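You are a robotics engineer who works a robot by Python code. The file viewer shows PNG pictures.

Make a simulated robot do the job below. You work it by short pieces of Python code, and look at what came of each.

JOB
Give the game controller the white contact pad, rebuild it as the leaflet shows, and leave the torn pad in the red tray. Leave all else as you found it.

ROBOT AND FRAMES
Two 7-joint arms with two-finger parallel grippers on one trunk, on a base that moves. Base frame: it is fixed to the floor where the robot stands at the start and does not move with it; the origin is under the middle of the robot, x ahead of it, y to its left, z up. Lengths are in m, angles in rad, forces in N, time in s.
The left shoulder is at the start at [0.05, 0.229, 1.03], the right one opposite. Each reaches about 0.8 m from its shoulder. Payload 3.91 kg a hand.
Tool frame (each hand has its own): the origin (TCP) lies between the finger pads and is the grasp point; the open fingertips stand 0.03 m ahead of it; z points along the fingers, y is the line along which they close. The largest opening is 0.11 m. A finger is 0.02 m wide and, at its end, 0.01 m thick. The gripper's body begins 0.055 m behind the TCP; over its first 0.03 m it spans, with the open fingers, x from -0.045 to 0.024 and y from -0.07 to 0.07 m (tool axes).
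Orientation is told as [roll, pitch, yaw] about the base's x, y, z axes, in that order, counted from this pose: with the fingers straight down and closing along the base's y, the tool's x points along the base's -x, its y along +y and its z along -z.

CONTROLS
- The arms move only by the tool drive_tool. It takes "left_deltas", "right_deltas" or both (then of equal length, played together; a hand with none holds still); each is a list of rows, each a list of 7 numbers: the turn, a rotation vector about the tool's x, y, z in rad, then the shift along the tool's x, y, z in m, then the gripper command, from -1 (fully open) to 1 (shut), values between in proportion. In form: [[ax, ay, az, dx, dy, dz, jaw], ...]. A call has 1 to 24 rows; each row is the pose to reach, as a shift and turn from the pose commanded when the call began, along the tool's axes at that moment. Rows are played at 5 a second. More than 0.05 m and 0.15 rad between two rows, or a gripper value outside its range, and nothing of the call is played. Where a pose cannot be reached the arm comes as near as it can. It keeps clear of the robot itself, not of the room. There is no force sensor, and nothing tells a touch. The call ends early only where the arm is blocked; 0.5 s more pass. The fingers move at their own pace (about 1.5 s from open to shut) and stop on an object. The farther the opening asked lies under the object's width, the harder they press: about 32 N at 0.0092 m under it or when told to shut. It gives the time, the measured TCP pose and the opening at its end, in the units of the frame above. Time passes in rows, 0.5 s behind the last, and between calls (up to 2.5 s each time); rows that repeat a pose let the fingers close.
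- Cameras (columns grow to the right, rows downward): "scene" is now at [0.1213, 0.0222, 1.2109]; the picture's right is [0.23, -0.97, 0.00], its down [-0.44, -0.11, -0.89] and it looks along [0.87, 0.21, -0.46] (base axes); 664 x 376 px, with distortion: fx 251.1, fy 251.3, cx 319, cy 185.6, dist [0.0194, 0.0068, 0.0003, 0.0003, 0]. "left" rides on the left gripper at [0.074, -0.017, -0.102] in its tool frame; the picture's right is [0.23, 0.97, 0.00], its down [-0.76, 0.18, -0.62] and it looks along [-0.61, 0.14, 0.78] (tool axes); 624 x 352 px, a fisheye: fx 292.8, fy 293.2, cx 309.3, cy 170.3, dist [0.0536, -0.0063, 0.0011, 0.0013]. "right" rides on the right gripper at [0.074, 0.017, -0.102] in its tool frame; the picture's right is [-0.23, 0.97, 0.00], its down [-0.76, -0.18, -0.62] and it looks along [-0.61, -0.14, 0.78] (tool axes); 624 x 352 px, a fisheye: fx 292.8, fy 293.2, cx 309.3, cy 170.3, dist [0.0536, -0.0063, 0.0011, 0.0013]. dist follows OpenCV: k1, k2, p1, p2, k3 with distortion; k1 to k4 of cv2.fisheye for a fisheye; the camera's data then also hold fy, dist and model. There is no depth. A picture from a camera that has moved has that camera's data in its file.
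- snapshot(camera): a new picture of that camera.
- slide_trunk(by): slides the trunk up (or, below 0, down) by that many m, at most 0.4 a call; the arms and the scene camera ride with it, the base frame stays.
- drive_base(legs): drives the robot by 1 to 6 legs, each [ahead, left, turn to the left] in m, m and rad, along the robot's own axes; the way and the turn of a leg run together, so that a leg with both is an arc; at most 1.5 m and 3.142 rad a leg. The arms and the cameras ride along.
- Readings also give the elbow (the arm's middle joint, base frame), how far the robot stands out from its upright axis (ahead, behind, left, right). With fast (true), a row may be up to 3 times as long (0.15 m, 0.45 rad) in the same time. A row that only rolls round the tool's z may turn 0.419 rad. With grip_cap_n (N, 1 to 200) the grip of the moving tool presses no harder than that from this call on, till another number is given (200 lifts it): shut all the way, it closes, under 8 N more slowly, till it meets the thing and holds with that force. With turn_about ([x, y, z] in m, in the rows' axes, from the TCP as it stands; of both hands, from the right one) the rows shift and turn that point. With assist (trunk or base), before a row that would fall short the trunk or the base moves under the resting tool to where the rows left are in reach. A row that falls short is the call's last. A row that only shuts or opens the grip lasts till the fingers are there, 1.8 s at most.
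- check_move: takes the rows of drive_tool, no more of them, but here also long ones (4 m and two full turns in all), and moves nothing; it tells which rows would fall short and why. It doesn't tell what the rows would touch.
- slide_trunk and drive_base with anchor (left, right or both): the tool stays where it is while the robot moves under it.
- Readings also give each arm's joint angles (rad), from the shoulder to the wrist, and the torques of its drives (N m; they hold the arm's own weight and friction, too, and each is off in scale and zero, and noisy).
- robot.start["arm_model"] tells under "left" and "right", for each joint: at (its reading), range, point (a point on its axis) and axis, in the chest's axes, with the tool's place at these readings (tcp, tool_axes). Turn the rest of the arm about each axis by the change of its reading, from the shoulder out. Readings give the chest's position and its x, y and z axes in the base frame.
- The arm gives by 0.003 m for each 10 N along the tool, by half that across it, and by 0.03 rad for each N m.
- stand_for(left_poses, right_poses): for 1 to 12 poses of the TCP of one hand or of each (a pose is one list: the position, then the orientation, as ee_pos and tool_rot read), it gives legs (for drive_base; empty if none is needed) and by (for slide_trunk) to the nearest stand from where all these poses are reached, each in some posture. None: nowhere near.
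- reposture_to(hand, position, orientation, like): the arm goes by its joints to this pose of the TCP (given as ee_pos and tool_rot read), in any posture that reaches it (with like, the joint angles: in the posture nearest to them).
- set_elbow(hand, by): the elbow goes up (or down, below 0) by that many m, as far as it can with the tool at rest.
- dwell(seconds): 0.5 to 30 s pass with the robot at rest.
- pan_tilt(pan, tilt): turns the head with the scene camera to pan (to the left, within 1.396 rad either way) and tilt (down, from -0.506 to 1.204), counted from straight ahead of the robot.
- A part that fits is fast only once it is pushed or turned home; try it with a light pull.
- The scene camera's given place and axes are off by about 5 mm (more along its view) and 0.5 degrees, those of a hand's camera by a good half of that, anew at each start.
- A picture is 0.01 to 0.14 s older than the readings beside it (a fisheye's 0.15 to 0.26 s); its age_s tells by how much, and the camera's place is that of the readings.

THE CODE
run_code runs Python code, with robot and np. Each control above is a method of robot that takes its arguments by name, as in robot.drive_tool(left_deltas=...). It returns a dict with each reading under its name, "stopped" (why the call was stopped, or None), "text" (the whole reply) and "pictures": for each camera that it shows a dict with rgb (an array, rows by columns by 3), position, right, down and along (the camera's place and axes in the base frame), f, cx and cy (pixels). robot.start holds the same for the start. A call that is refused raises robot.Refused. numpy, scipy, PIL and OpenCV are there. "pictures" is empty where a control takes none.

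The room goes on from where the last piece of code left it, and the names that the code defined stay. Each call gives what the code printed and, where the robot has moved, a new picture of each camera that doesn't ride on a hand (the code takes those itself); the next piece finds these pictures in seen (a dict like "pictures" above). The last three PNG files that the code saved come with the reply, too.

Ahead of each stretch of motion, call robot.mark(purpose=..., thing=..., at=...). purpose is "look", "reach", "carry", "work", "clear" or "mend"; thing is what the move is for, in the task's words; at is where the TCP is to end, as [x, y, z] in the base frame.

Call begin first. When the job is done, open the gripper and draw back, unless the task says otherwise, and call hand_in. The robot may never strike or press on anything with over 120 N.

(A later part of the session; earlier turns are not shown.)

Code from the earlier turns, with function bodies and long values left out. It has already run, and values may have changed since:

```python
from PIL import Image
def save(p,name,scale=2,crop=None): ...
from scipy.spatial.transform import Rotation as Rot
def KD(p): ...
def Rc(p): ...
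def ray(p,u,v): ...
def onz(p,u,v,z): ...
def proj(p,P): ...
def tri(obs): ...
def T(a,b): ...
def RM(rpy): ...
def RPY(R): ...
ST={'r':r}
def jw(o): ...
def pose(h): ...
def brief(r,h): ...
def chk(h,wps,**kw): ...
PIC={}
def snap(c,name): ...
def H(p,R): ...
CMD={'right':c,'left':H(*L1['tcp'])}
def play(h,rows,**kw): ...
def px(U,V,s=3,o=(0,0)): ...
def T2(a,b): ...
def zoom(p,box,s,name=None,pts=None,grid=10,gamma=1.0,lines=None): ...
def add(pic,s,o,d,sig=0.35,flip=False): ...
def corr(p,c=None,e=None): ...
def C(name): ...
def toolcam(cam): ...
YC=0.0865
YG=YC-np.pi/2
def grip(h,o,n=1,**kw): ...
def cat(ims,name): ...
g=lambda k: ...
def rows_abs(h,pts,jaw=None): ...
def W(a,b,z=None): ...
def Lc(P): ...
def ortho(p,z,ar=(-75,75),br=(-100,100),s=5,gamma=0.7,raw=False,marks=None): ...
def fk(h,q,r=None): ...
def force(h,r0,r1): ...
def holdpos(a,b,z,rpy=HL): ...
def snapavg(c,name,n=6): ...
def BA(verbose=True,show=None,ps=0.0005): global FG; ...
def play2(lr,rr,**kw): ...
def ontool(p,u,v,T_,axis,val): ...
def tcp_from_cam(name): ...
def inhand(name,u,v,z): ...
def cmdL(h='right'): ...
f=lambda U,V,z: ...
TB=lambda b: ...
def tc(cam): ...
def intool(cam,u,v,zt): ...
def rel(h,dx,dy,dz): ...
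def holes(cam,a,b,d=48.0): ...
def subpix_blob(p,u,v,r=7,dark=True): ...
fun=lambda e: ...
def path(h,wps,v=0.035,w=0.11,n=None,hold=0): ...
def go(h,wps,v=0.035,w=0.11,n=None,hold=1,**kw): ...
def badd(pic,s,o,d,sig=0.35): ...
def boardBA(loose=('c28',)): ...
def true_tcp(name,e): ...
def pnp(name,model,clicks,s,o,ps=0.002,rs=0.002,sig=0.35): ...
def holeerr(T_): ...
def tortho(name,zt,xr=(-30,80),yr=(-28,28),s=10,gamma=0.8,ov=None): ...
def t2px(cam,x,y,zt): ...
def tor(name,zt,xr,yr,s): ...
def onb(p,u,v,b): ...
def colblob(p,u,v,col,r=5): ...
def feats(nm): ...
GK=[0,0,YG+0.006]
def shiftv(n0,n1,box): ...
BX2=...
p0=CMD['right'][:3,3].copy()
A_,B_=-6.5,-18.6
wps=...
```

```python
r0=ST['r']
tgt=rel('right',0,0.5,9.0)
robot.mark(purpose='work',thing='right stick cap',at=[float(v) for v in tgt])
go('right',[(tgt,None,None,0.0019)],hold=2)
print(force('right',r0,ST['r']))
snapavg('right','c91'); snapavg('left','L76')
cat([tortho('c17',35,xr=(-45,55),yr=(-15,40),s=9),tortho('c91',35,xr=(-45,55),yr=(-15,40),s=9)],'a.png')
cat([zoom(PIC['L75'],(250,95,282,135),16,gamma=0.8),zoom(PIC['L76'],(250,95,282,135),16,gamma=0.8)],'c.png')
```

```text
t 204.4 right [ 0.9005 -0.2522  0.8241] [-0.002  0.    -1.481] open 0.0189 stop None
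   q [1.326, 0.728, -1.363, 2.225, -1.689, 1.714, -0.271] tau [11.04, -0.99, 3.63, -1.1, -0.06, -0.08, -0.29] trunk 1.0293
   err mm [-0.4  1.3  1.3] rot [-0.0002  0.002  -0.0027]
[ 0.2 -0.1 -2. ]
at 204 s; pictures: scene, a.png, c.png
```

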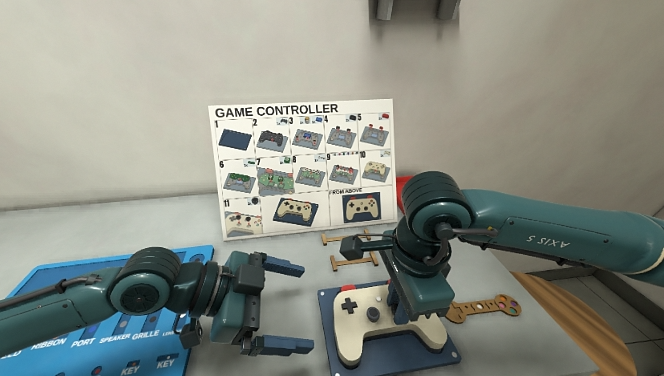

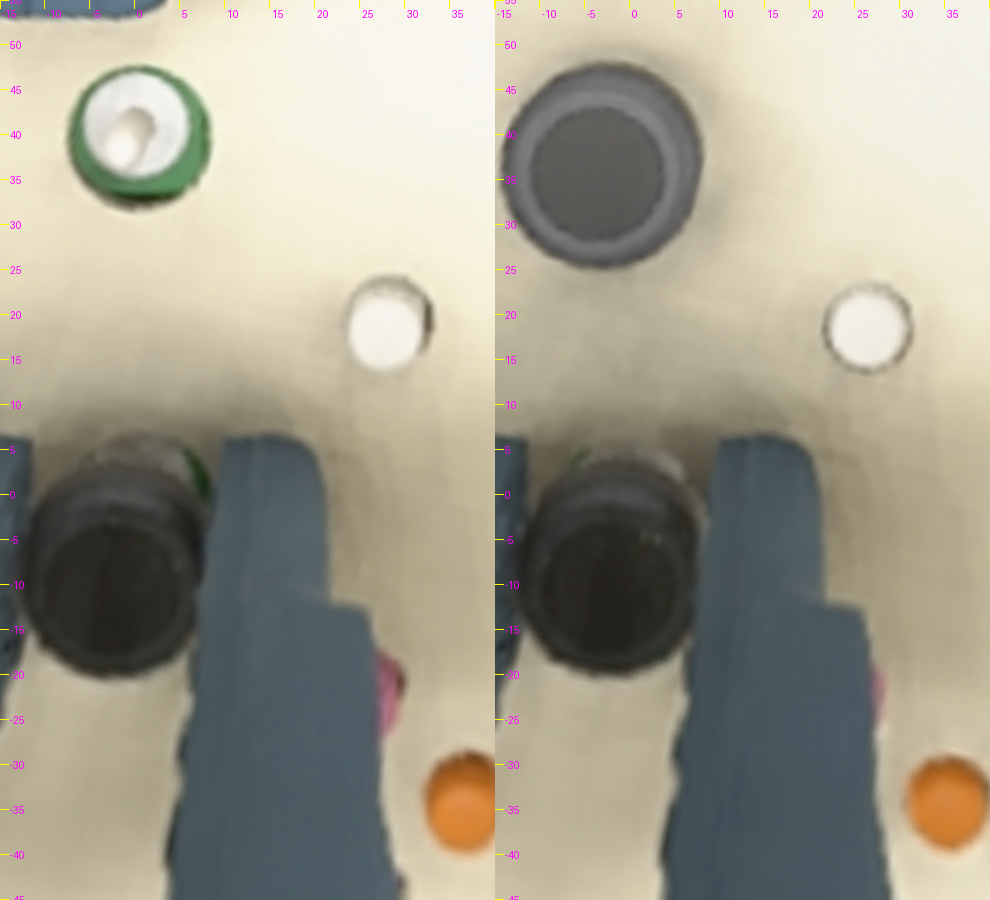

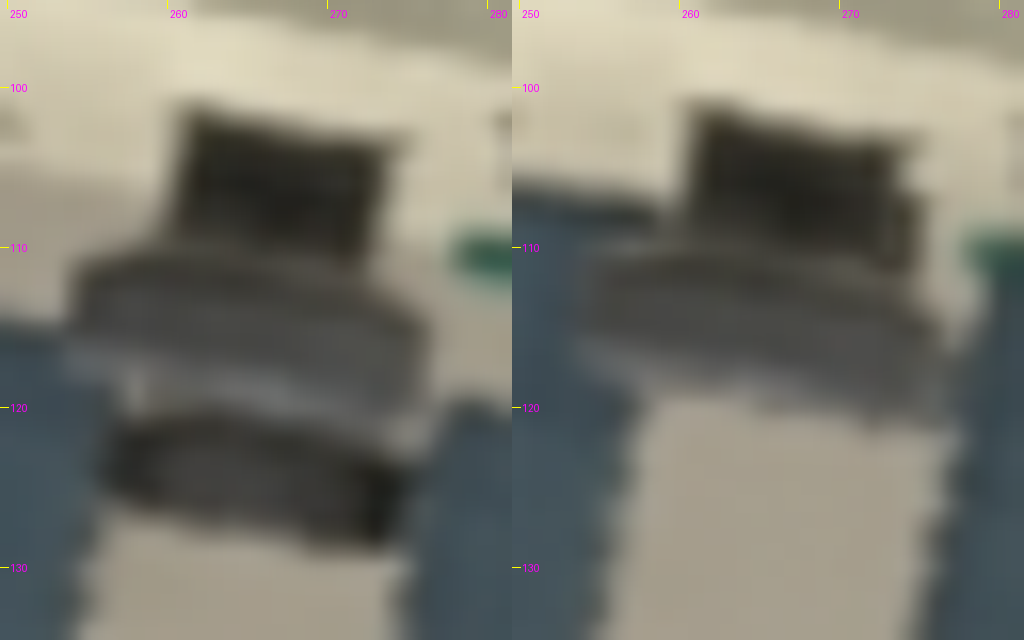

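```python
go('right',[(rel('right',0,-0.5,6.0),None,None,0.002)],hold=1)
print(force('right',r0,ST['r']))
snapavg('right','c92'); snapavg('left','L77')
p0=CMD['right'][:3,3].copy(); print(p0)
go('right',[(np.r_[p0[:2],0.8283],None,None,0.004)],hold=2)
print(force('right',r0,ST['r']))
snapavg('right','c93'); snapavg('left','L78'); snapavg('scene','S31')
BX2['teal']=(277,106,288,116); BX2['capL']=(252,100,270,120)
for n in ['L76','L77','L78']:
    out={}
    for k,bx in BX2.items():
        try: out[k]=shiftv('L75',n,bx)
        except Exception as e: out[k]=None
    print(n,out)
a=zoom(PIC['L77'],(180,35,370,130),5); b=zoom(PIC['L78'],(180,35,370,130),5)
Image.fromarray(np.vstack([np.array(a),np.array(b)])).save('c.png')
```

```text
t 205.5 right [ 0.9006 -0.2517  0.8232] [ 4.000e-03  1.000e-03 -1.478e+00] open 0.0189 stop None
   q [1.342, 0.733, -1.384, 2.227, -1.689, 1.695, -0.271] tau [6.71, 1.17, 1.18, -2.03, -0.3, -0.17, -0.34] trunk 1.028
   err mm [0.2 1.8 6.4] rot [ 0.0014 -0.0039  0.0003]
[  1.8  -0.8 -14.3]
[ 0.90036491 -0.25350337  0.81679455]
t 210.7 right [ 0.9008 -0.2544  0.8271] [-4.000e-03  1.000e-03 -1.479e+00] open 0.0189 stop None
   q [1.353, 0.733, -1.375, 2.227, -1.67, 1.707, -0.271] tau [11.73, 0.46, 5.04, -1.04, 0.09, -0.14, -0.27] trunk 1.0278
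   err mm [ 0.4 -0.9 -1.2] rot [ 0.0006  0.0041 -0.0007]
[-0.2 -0.7  2.4]
L76 {'base': array([ 0.11, -0.04], dtype=float32), 'baseL': array([0.15, 0.01], dtype=float32), 'handle': array([ 0.05, -0.04], dtype=float32), 'bumper': array([-0.03, -0.05], dtype=float32), 'dpad': array([ 0.05, -0.06], dtype=float32), 'orange': array([-0.37, -0.28], dtype=float32), 'teal': array([-0.21, -0.08], dtype=float32), 'capL': array([ 0.25, -0.24], dtype=float32)}
L77 {'base': array([ 0.56, -0.3 ], dtype=float32), 'baseL': array([ 0.7, -0.2], dtype=float32), 'handle': array([ 0.62, -0.28], dtype=float32), 'bumper': array([ 0.49, -0.34], dtype=float32), 'dpad': array([ 0.43, -0.31], dtype=float32), 'orange': array([-0.13,  0.03], dtype=float32), 'teal': array([ 4. , -6.3], dtype=float32), 'capL': array([ 0.51, -0.98], dtype=float32)}
L78 {'base': array([ 0.08, -0.5 ], dtype=float32), 'baseL': array([ 0.03, -0.53], dtype=float32), 'handle': array([-0.01,  0.23], dtype=float32), 'bumper': array([-0.07, -0.19], dtype=float32), 'dpad': array([0.16, 0.05], dtype=float32), 'orange': array([2.41, 0.58], dtype=float32), 'teal': array([-0.04,  0.82], dtype=float32), 'capL': array([0.36, 0.74], dtype=float32)}
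at 211 s; pictures: scene, c.png
```

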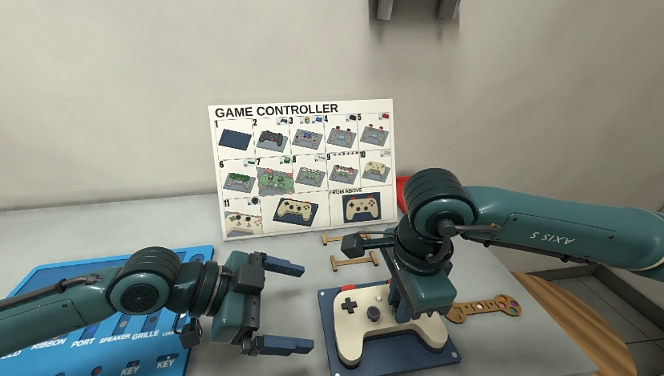

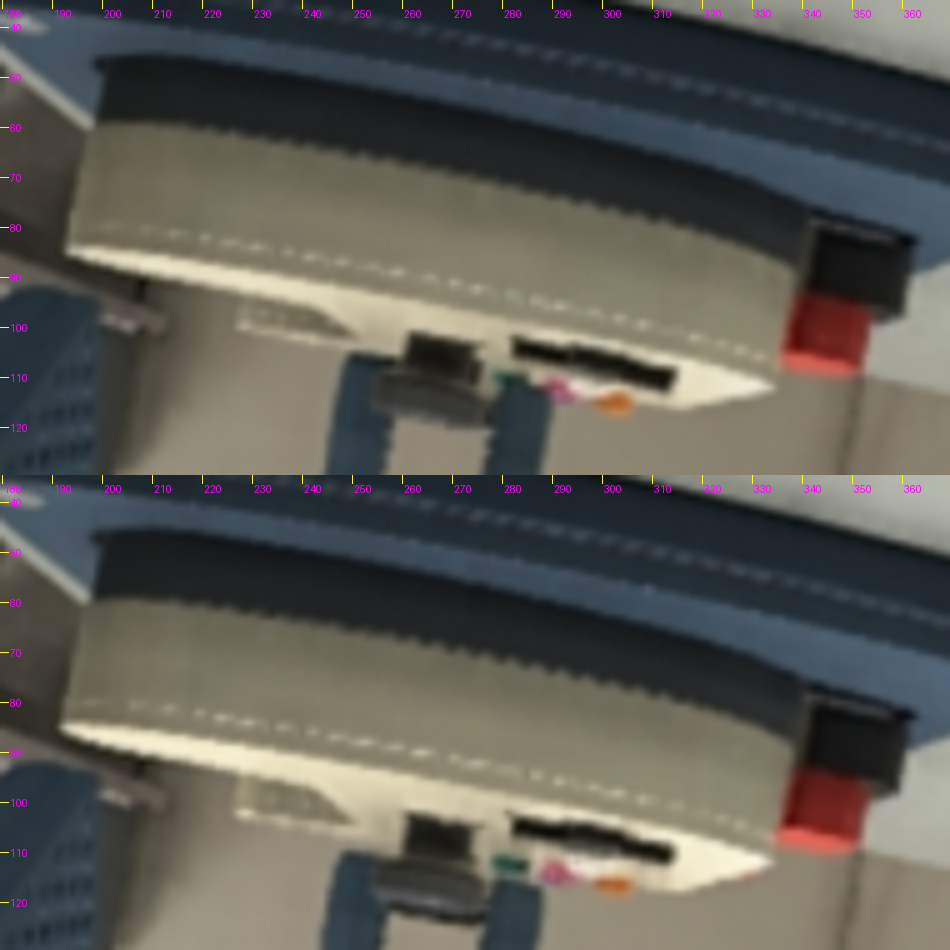

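```python
robot.mark(purpose='work',thing='right stick cap',at=[float(p0[0]),float(p0[1]),0.823])
go('right',[(np.r_[p0[:2],0.8168],None,None,0.004)],hold=1)
print(force('right',r0,ST['r']))
robot.mark(purpose='clear',thing='right stick cap',at=[float(p0[0]),float(p0[1]),0.845])
go('right',[(np.r_[p0[:2],0.822],None,None),(np.r_[p0[:2],0.823],None,0.032)],hold=0)
a=ortho(C('S28'),0.775,ar=(170,430),br=(-320,-80),s=3,gamma=0.9); b=ortho(C('pk_shell'),0.775,ar=(170,430),br=(-320,-80),s=3,gamma=0.9)
cat([a,b],'a.png')
ortho(C('S27'),0.7557,ar=(-40,50),br=(-275,-100),s=6,gamma=0.9).save('b.png')
zoom(PIC['S28'],(370,90,480,240),6,'c.png')
```

```text
t 211.8 right [ 0.901 -0.252  0.823] [ 0.004  0.003 -1.479] open 0.0189 stop None
   q [1.34, 0.737, -1.382, 2.227, -1.689, 1.696, -0.274] tau [6.71, 0.66, 1.17, -2.26, -0.36, -0.13, -0.32] trunk 1.0284
   err mm [0.6 1.5 6.2] rot [ 0.0034 -0.0037 -0.0007]
[  2.1  -0.7 -14.5]
t 212.7 right [ 0.9011 -0.2519  0.8228] [ 0.004  0.003 -1.481] open 0.0316 stop None
   q [1.34, 0.737, -1.382, 2.231, -1.688, 1.698, -0.271] tau [11.61, -0.17, 4.11, -1.46, 0.09, -0.08, -0.34] trunk 1.0272
   err mm [ 0.7  1.6 -0.2] rot [ 0.0034 -0.0037 -0.0027]
at 213 s; pictures: scene, a.png, b.png, c.png
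```

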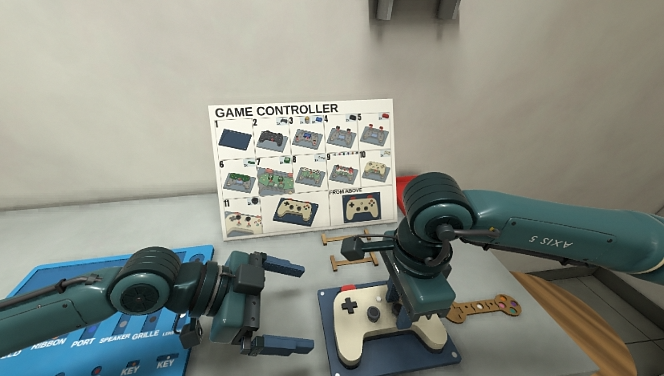

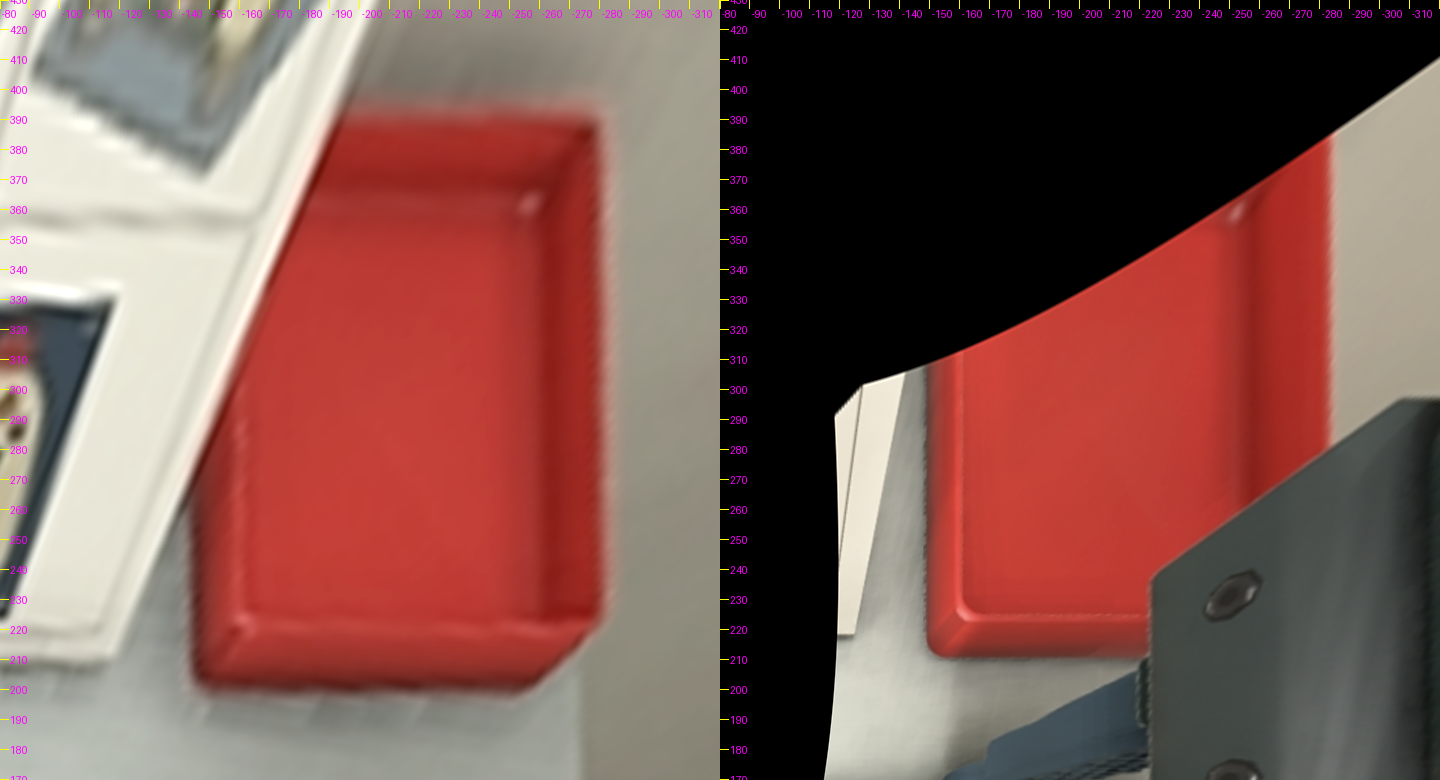

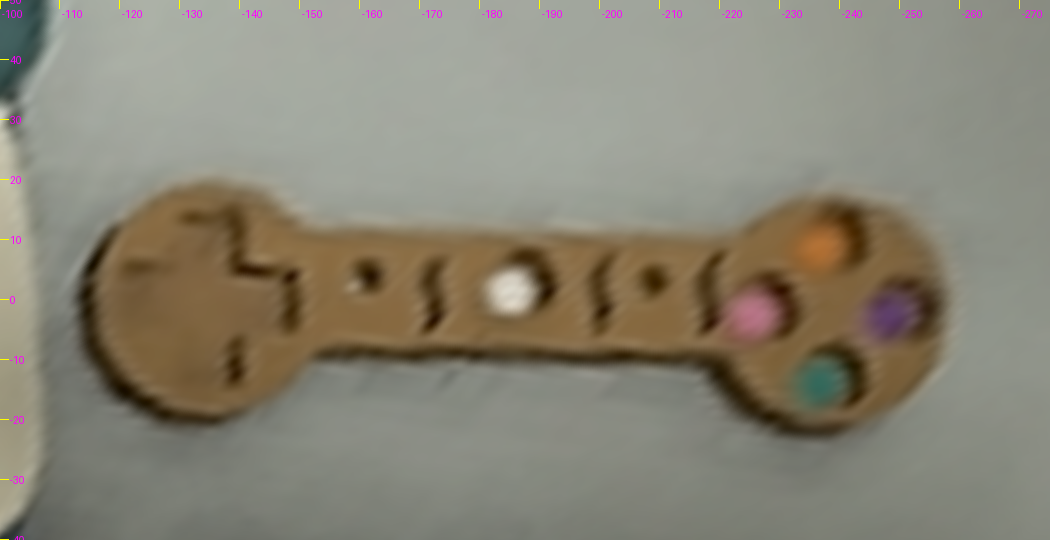

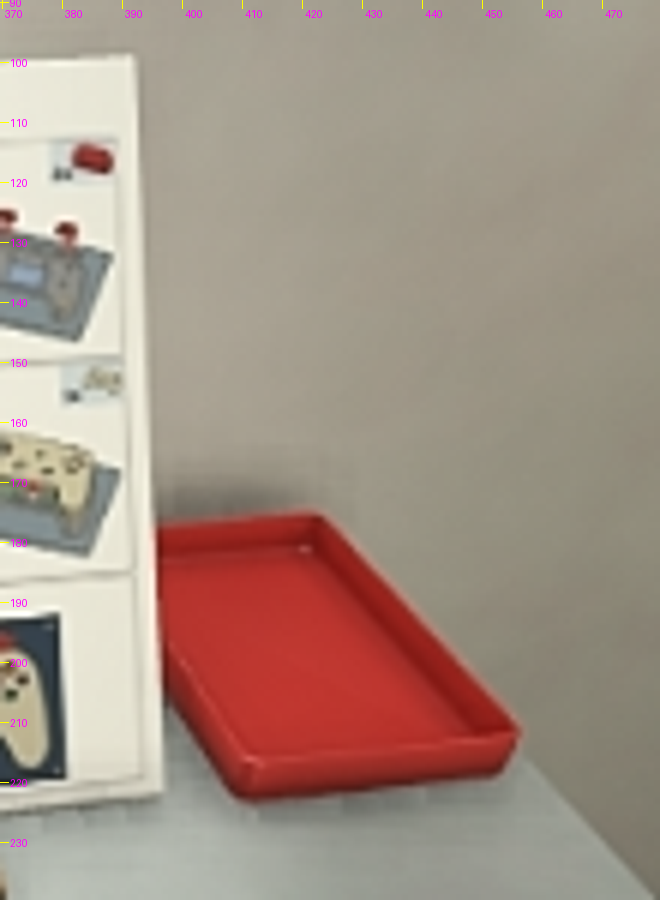

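```python
def testpose(P,R):
    T=np.linalg.inv(CMD['right'])@H(P,R)
    row=[*Rot.from_matrix(T[:3,:3]).as_rotvec(),*T[:3,3],0.0]
    return robot.check_move(right_deltas=[[float(v) for v in row]])['text']
for a_,tilt,z in [(288,0,0.787),(288,0,0.82),(282,0.15,0.787),(282,0.15,0.82),(280,0.3,0.785),(280,0.3,0.83)]:
    R=RM([0,0,YC])@Rot.from_rotvec([0,-tilt,0]).as_matrix()
    print(a_,tilt,z,R[:,2].round(2),testpose(W(a_,-236,z),R))
```

```text
288 0 0.787 [ 0.  0. -1.] right hand would fall short: row 1 (row 1: joint 7 at its end (1 is at the shoulder); short by 0.022 m and 0.087 rad; no clear posture reaches the last pose from here; it does with the base 0.1 m ahead and 0.0 to the left; it does with the tool turned by [0.052, -0.524, 0.0] rad about the base axes; with assist the robot looks for a place from which the rows are in reach)
288 0 0.82 [ 0.  0. -1.] right hand would fall short: row 1 (row 1: joint 7 at its end (1 is at the shoulder); short by 0.021 m and 0.087 rad; no clear posture reaches the last pose from here; it does with the base 0.1 m ahead and 0.0 to the left; it does with the tool turned by [0.017, -0.262, 0.0] rad about the base axes; with assist the robot looks for a place from which the rows are in reach)
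282 0.15 0.787 [ 0.15  0.01 -0.99] right hand would fall short: row 1 (row 1: joint 7 at its end (1 is at the shoulder); short by 0.004 m and 0.017 rad; another posture of the arm reaches the last pose; with assist the robot looks for a place from which the rows are in reach)
282 0.15 0.82 [ 0.15  0.01 -0.99] right hand would fall short: row 1 (row 1: joint 7 at its end (1 is at the shoulder); short by 0.003 m and 0.017 rad; another posture of the arm reaches the last pose; with assist the robot looks for a place from which the rows are in reach)
280 0.3 0.785 [ 0.29  0.03 -0.96] every row is in reach
280 0.3 0.83 [ 0.29  0.03 -0.96] every row is in reach
at 213 s; pictures: scene
```

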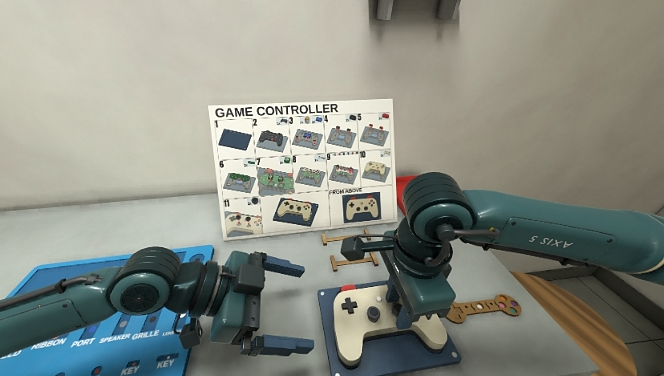

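```python
TL=0.3
Rp=RM([0,0,YG-0.018])@Rot.from_rotvec([0,-TL,0]).as_matrix(); GP=list(RPY(Rp)); print(GP,Rp[:,2])
Rt=RM([0,0,YC])@Rot.from_rotvec([0,-TL,0]).as_matrix(); GT=list(RPY(Rt))
for z in (0.786,0.825): print(testpose(W(285,-236,z),Rt))
A_,B_=3.5,-164
wps=[(np.r_[p0[:2],0.842],None,None,0.012),(W(-5,-35,0.85),None,None,0.03),(W(3,-150,0.835),GP,0.034,0.04),(W(A_,B_,0.815),GP,0.034,0.025),(W(A_,B_,0.794),GP,None,0.012)]
rows=path('right',wps,hold=2); print(len(rows),robot.check_move(right_deltas=rows)['text'])
```

```text
[np.float64(-1.1102230246251565e-16), np.float64(-0.2999999999999998), np.float64(-1.5022963267948963)] [ 0.02022731 -0.29482715 -0.95533649]
every row is in reach
every row is in reach
11 every row is in reach
at 213 s; pictures: scene
```

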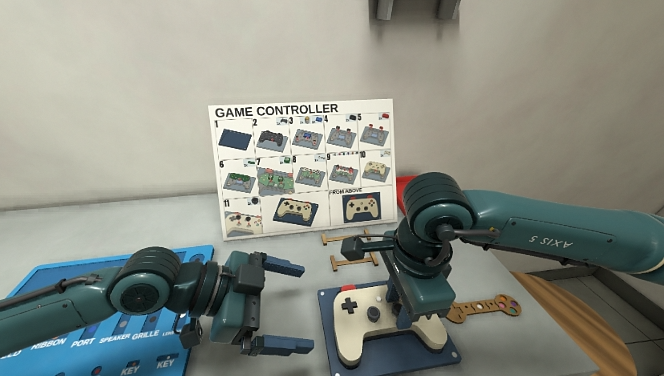

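```python
robot.mark(purpose='reach',thing='torn pad',at=[float(v) for v in W(A_,B_,0.782)])
play('right',rows)
snapavg('right','c94'); snapavg('left','L79')
ortho(C('c94'),0.7557,ar=(-40,45),br=(-230,-100),s=7,gamma=0.8,marks=[tuple(Lc(pose('right')[0]))]).save('a.png')
print(Lc(pose('right')[0]),Lc(tcp_from_cam('c94')[0]))
zoom(PIC['L79'],(180,35,370,130),5,'c.png')
zoom(snapavg('scene','S32'),(315,270,535,376),5,'b.png')
```

```text
t 215.0 right [ 0.9205 -0.3956  0.7952] [ 0.    -0.298 -1.498] open 0.0335 stop None
   q [1.41, 1.016, -1.58, 2.192, -1.878, 1.758, -0.55] tau [10.4, 0.59, 4.1, -1.36, -0.21, 0.05, -0.33] trunk 1.0298
   err mm [0.2 0.7 1.2] rot [0.002  0.0001 0.0043]
[   3.79157455 -163.30802042] [   3.71978203 -163.20476829]
at 215 s; pictures: scene, a.png, c.png, b.png
```

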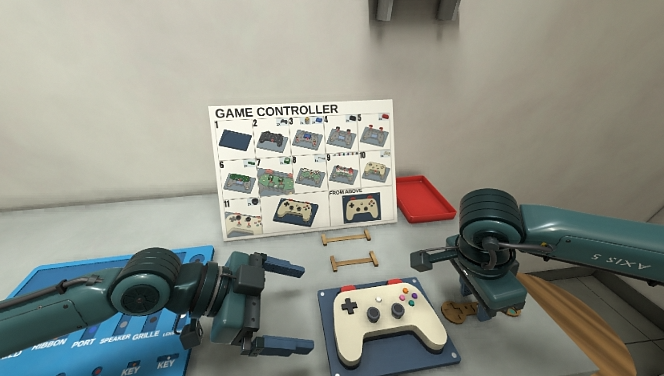

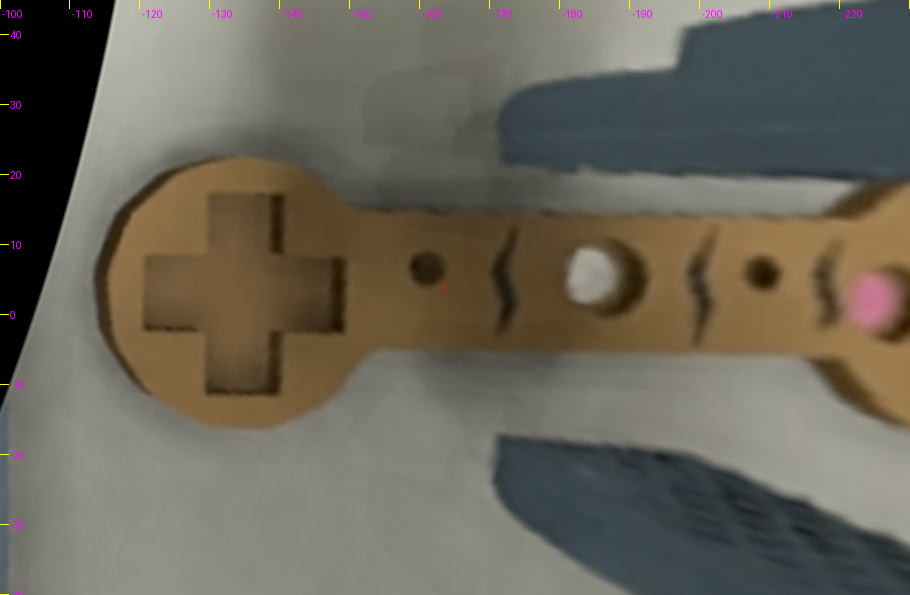

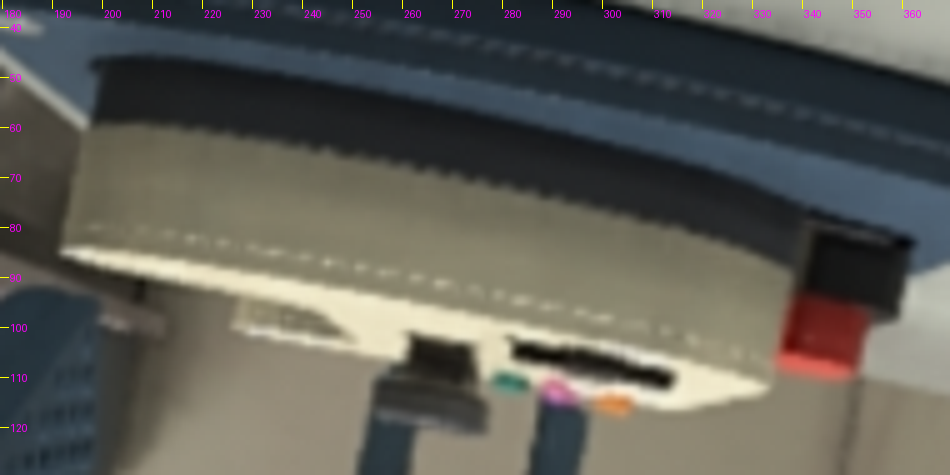

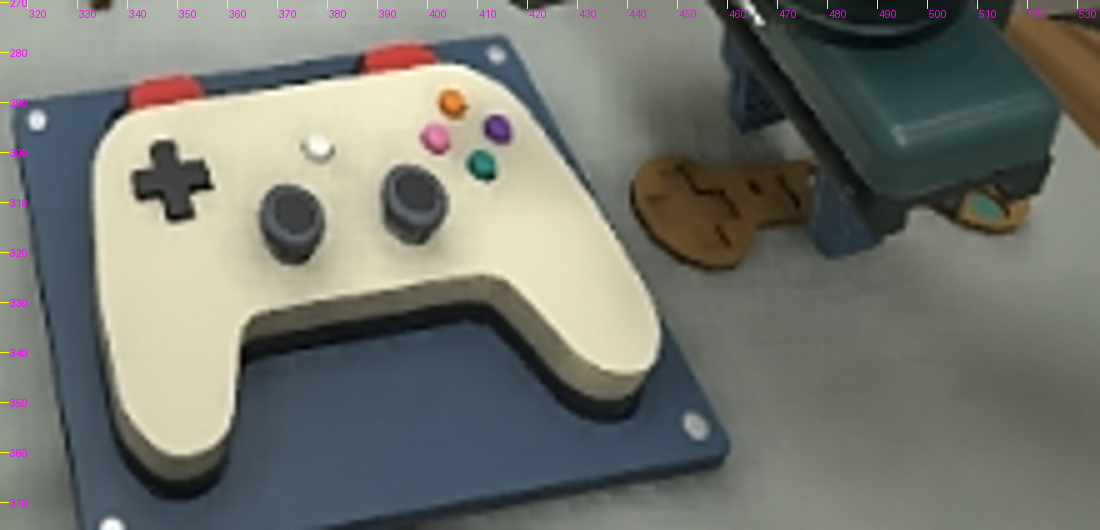

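```python
go('right',[(W(4.3,-164,0.7816),GP,None,0.0065)],hold=0)
grip('right',0.0,grip_cap_n=20)
snapavg('right','c95')
zoom(PIC['c95'],(220,40,400,220),5,'a.png')
```

```text
t 216.0 right [ 0.9197 -0.3955  0.782 ] [-1.000e-03 -2.980e-01 -1.498e+00] open 0.0335 stop None
   q [1.384, 1.009, -1.595, 2.178, -1.911, 1.735, -0.548] tau [9.98, 0.78, 4.21, -0.58, -0.15, 0.01, -0.32] trunk 1.0298
   err mm [-1.4  0.7  0.4] rot [0.0019 0.0011 0.004 ]
t 217.0 right [ 0.9195 -0.3954  0.7818] [-1.000e-03 -2.990e-01 -1.498e+00] open 0.0192 stop None
   q [1.384, 1.009, -1.595, 2.18, -1.911, 1.735, -0.546] tau [11.1, 0.0, 4.03, -1.17, -0.13, 0.16, -0.41] trunk 1.0298
   err mm [-1.6  0.8  0.2] rot [0.0009 0.001  0.004 ]
at 217 s; pictures: scene, a.png
```

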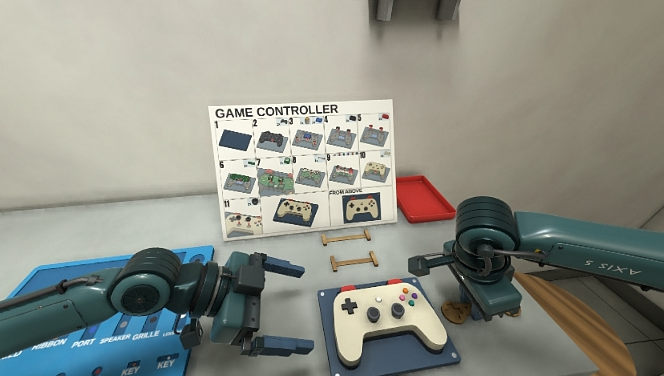

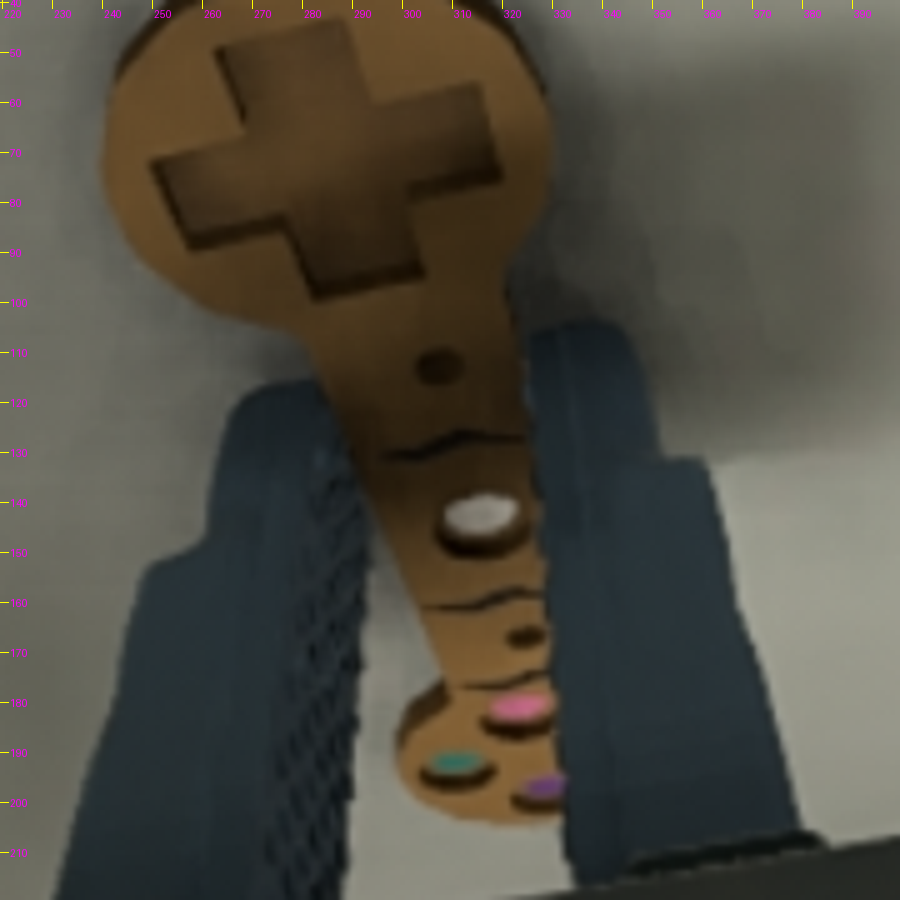

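```python
p0=CMD['right'][:3,3].copy()
yw=lambda d:[0,-TL,YG-0.018+d]
wps=[(np.r_[p0[:2],0.795],None,None,0.014),(W(12,-168,0.822),None,None,0.03),(W(80,-200,0.838),yw(0.5),None,0.04),(W(190,-230,0.838),yw(1.3),None,0.04),(W(268,-236,0.826),GT,None,0.04),(W(285,-236,0.812),GT,None,0.02)]
rr=path('right',wps,w=0.14,hold=1); n=len(rr); print(n)
Ls=CMD['left'][:3,3].copy(); Le=W(-20,215,0.895)
lr=rows_abs('left',[(Ls+(Le-Ls)*(0.5-0.5*np.cos(np.pi*min(1,(i+1)/8))),) for i in range(n)],jaw=-1)
print(np.round(lr[0],4),np.round(lr[-1],4))
print(robot.check_move(left_deltas=lr,right_deltas=rr)['text'])
```

```text
17
[ 0.      0.      0.     -0.0012 -0.0016 -0.0035 -1.    ] [ 0.      0.      0.     -0.0307 -0.042  -0.0928 -1.    ]
left hand would fall short: row 6, 7, 8, 9, 10, 11, 12, 13, 14, 15, 16, 17 (row 6: joint 4 at its end (1 is at the shoulder); short by 0.007 m and 0.0 rad; the last pose is in reach with the trunk moved by 0.05 m; with assist the robot looks for a place from which the rows are in reach)
at 217 s; pictures: scene
```

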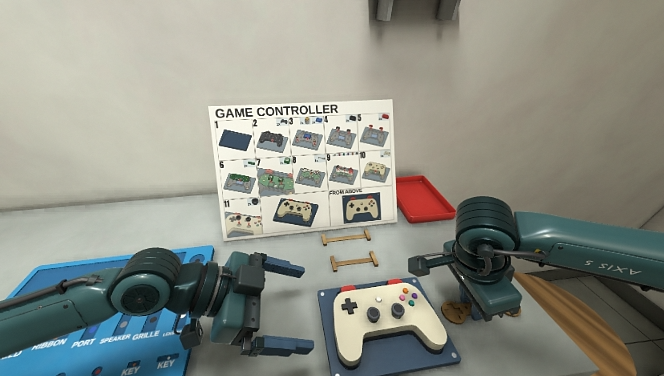

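```python
for Le in [W(22,220,0.885),W(30,220,0.88),W(45,215,0.88)]:
    lr=rows_abs('left',[(Ls+(Le-Ls)*(0.5-0.5*np.cos(np.pi*min(1,(i+1)/8))),) for i in range(n)],jaw=-1)
    t=robot.check_move(left_deltas=lr,right_deltas=rr)['text']; print(Lc(Le),t)
    if 'every row' in t and 'short' not in t: break
```

```text
[ 22. 220.] every row is in reach
at 217 s; pictures: scene
```

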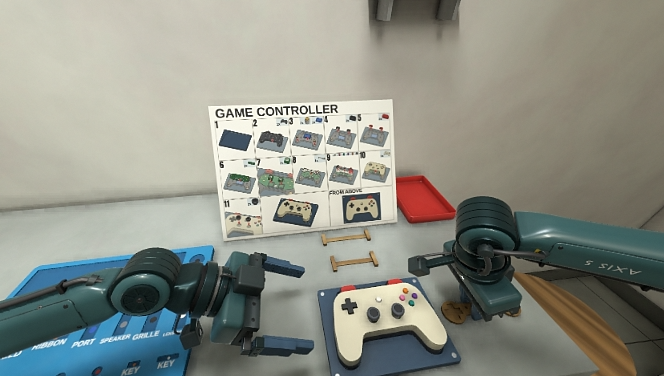

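```python
robot.mark(purpose='carry',thing='torn pad',at=[float(v) for v in W(285,-236,0.786)])
play2(lr,rr)
snapavg('right','c96'); snapavg('scene','S33')
Image.fromarray(PIC['c96']['rgb']).resize((1248,704),Image.BICUBIC).save('a.png')
zoom(PIC['S33'],(360,100,500,250),6,'c.png')
ortho(C('c96'),0.78,ar=(190,410),br=(-300,-140),s=4,gamma=0.9).save('b.png')
```

```text
t 220.5 left [ 0.9064 -0.0128  0.8854] [ 0.003 -1.045 -1.489] open 0.1095 stop None
   q [0.799, 1.299, -0.953, 2.407, 1.864, -0.674, -0.611] tau [6.23, 4.45, 5.9, 2.27, 0.45, 0.85, 0.05] trunk 1.0302
   err mm [ 0.9 -0.6  0.4] rot [ 0.0023 -0.0013 -0.0021]
t 220.5 right [ 1.2074 -0.4407  0.8124] [ 0.003 -0.299  0.084] open 0.0191 stop None
   q [1.47, 0.6, -1.491, 0.963, -1.712, 1.25, -2.932] tau [16.79, 1.06, 4.07, -1.12, 0.01, -0.4, -0.31] trunk 1.0302
   err mm [0.5 3.  0.4] rot [ 0.0028  0.0012 -0.0016]
at 221 s; pictures: scene, a.png, c.png, b.png
```

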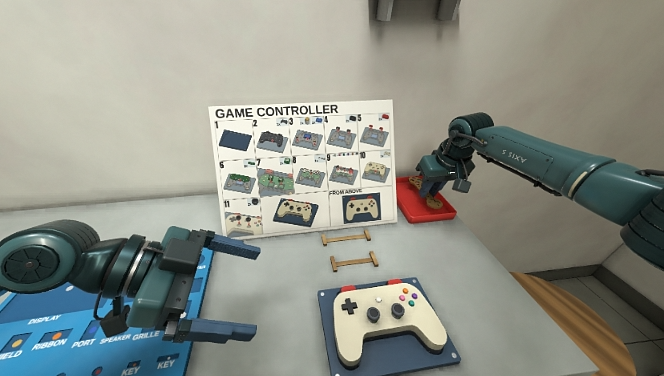

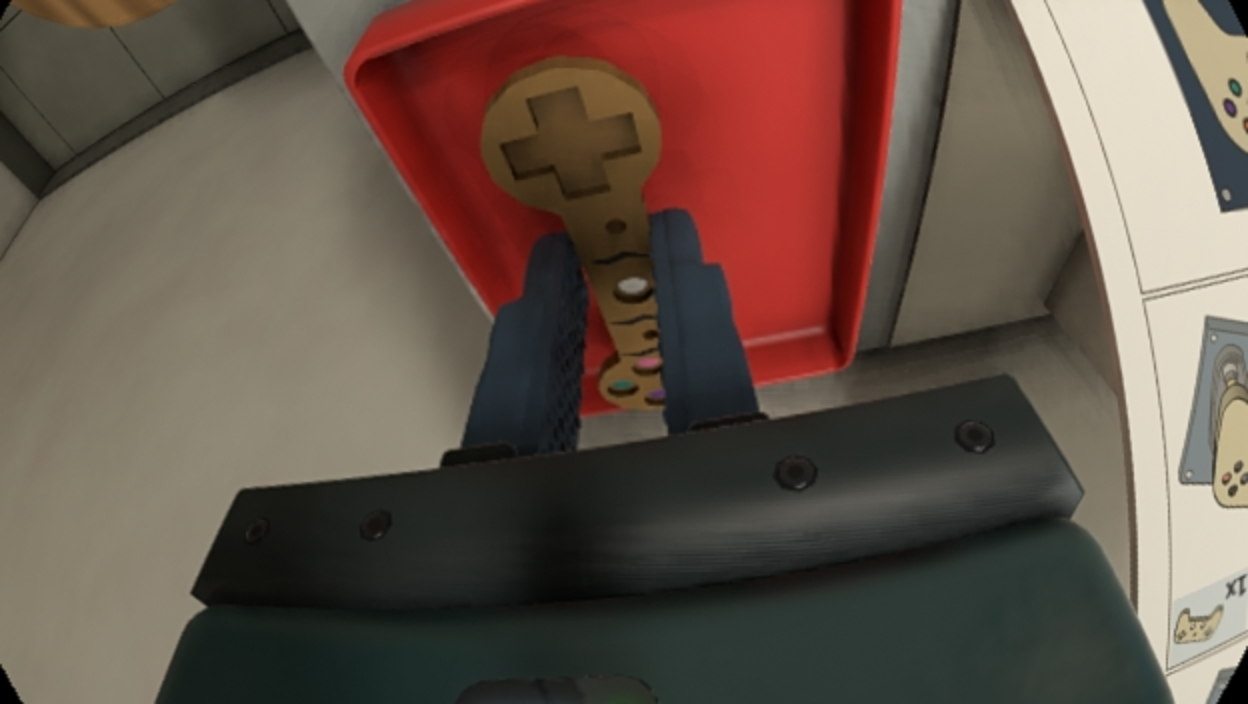

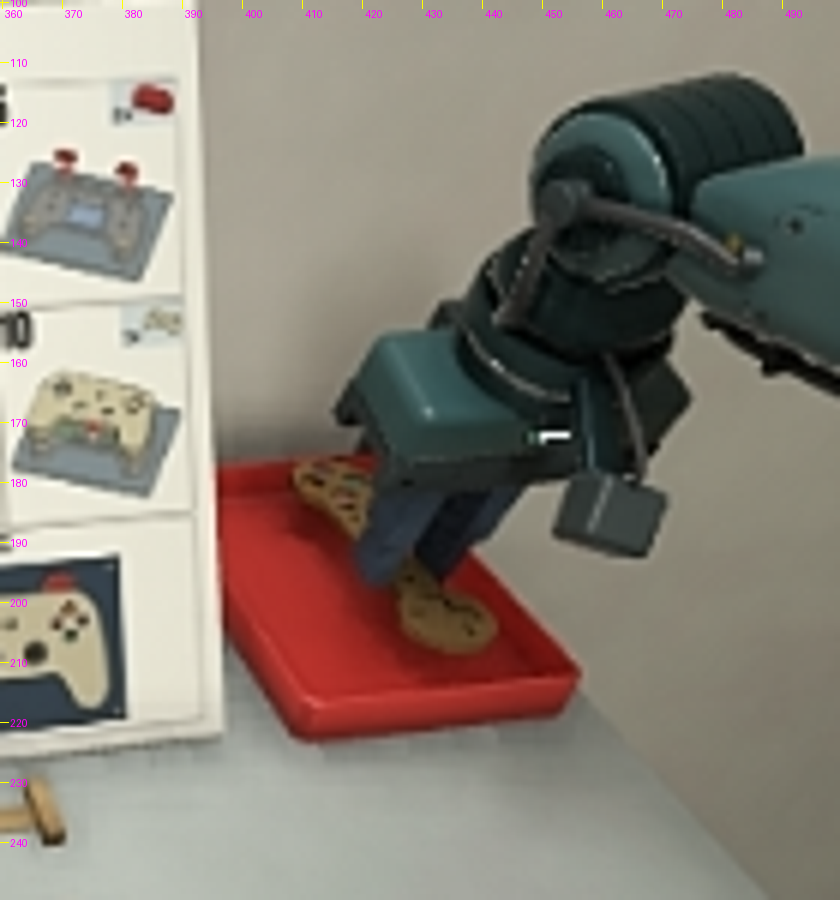

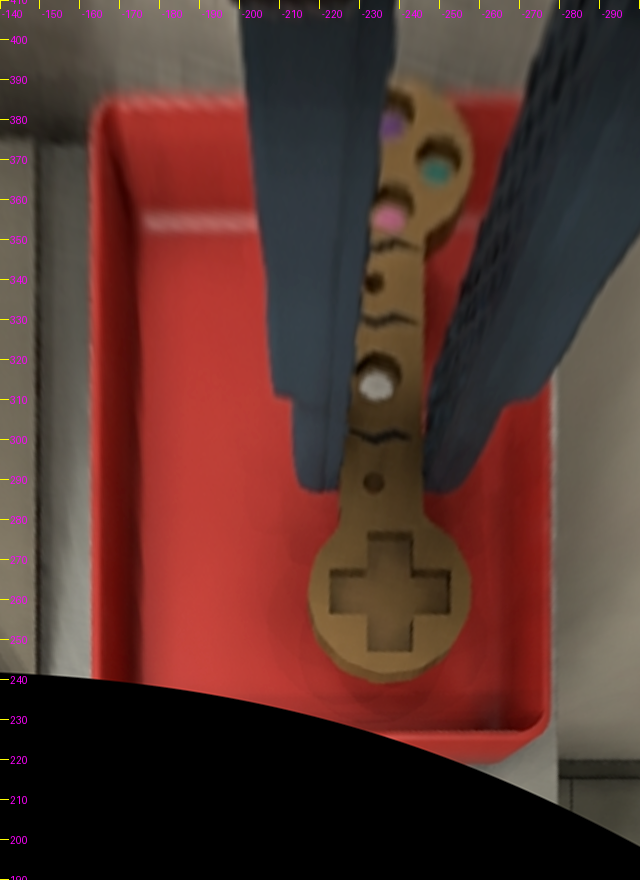

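```python
r0=ST['r']
go('right',[(W(285.5,-235,0.792),GT,None,0.01),(W(285.5,-235,0.7858),GT,None,0.0035)],hold=1)
print(force('right',r0,ST['r']))
snapavg('right','c97')
ortho(C('c97'),0.759,ar=(190,410),br=(-300,-140),s=4,gamma=0.9).save('b.png')
zoom(snapavg('scene','S34'),(385,150,475,235),9,'c.png')
```

```text
t 221.9 right [ 1.2068 -0.4414  0.7872] [ 0.   -0.3   0.09] open 0.0191 stop None
   q [1.426, 0.592, -1.497, 0.948, -1.723, 1.199, -2.943] tau [16.14, 0.18, 3.53, -1.44, 0.19, -0.27, -0.38] trunk 1.0302
   err mm [-0.5  1.3  1.4] rot [0.     0.     0.0035]
[-0.2  0.7 -1.5]
at 222 s; pictures: scene, b.png, c.png
```

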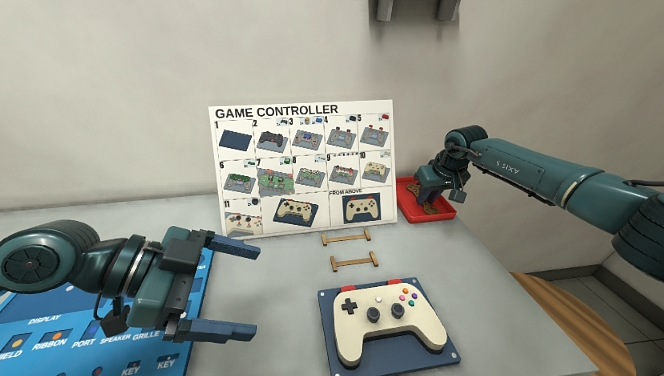

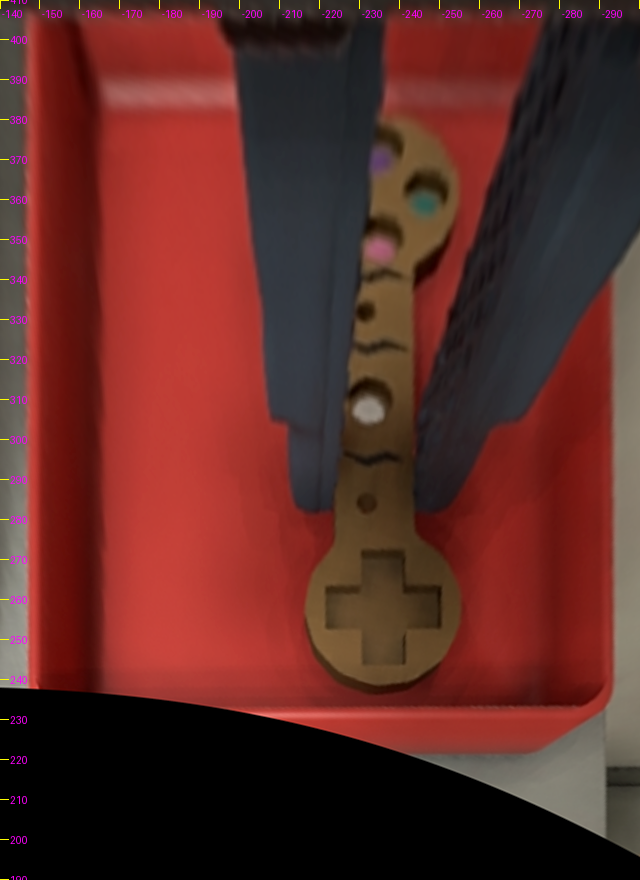

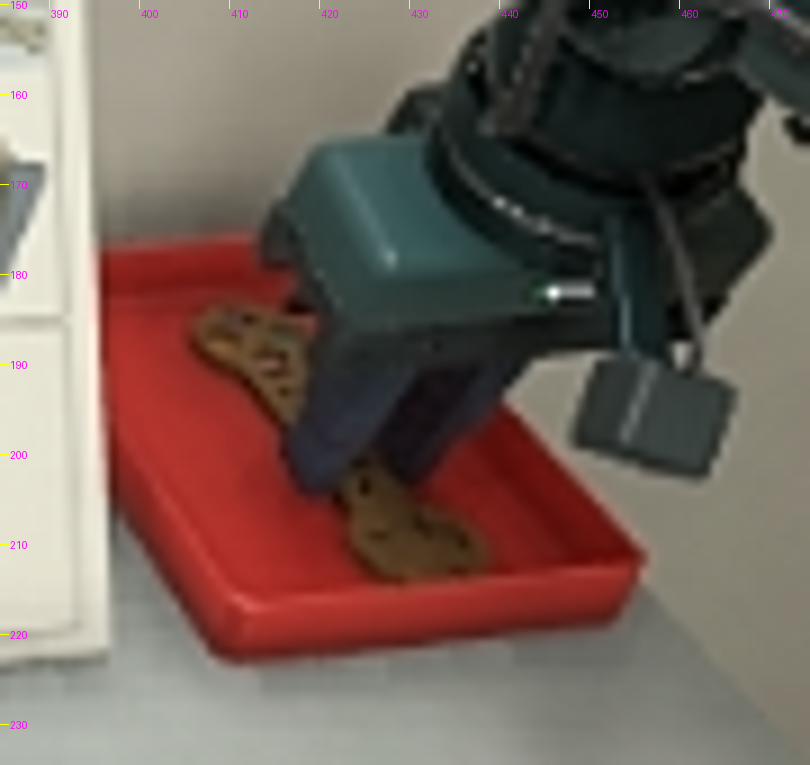

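```python
robot.mark(purpose='clear',thing='torn pad',at=[float(v) for v in W(150,-245,0.89)])
go('right',[(W(285.5,-235,0.7845),GT,None),(W(285.5,-235,0.7845),GT,0.034)],hold=1)
wps=[(W(281,-235,0.803),GT,None,0.012),(W(262,-237,0.845),GT,0.05,0.03),(W(150,-245,0.89),[0,-0.2,YC-0.15],0.11,0.04)]
rows=path('right',wps,hold=1); print(robot.check_move(right_deltas=rows)['text'])
play('right',rows)
snapavg('right','c98'); snapavg('scene','S35'); snapavg('left','L80')
Image.fromarray(PIC['c98']['rgb']).resize((1248,704),Image.BICUBIC).save('a.png')
zoom(PIC['S35'],(300,150,520,376),4,'c.png')
Image.fromarray(PIC['L80']['rgb']).resize((1248,704),Image.BICUBIC).save('b.png')
```

```text
t 222.7 right [ 1.207  -0.4417  0.7866] [ 0.   -0.3   0.09] open 0.0337 stop None
   q [1.424, 0.593, -1.497, 0.948, -1.723, 1.197, -2.944] tau [15.36, -0.34, 3.14, -0.77, 0.15, -0.21, -0.24] trunk 1.0303
   err mm [-0.3  1.   2.1] rot [-0.     -0.      0.0035]
every row is in reach
t 224.8 right [ 1.0731 -0.4645  0.8923] [ 0.004 -0.199 -0.059] open 0.11 stop None
   q [1.644, 1.004, -1.513, 1.609, -1.635, 1.52, -2.557] tau [13.58, -1.04, 5.46, -1.86, 0.08, -0.24, -0.38] trunk 1.027
   err mm [-0.1 -0.1  2.3] rot [0.004  0.0008 0.0053]
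at 225 s; pictures: scene, a.png, c.png, b.png
```

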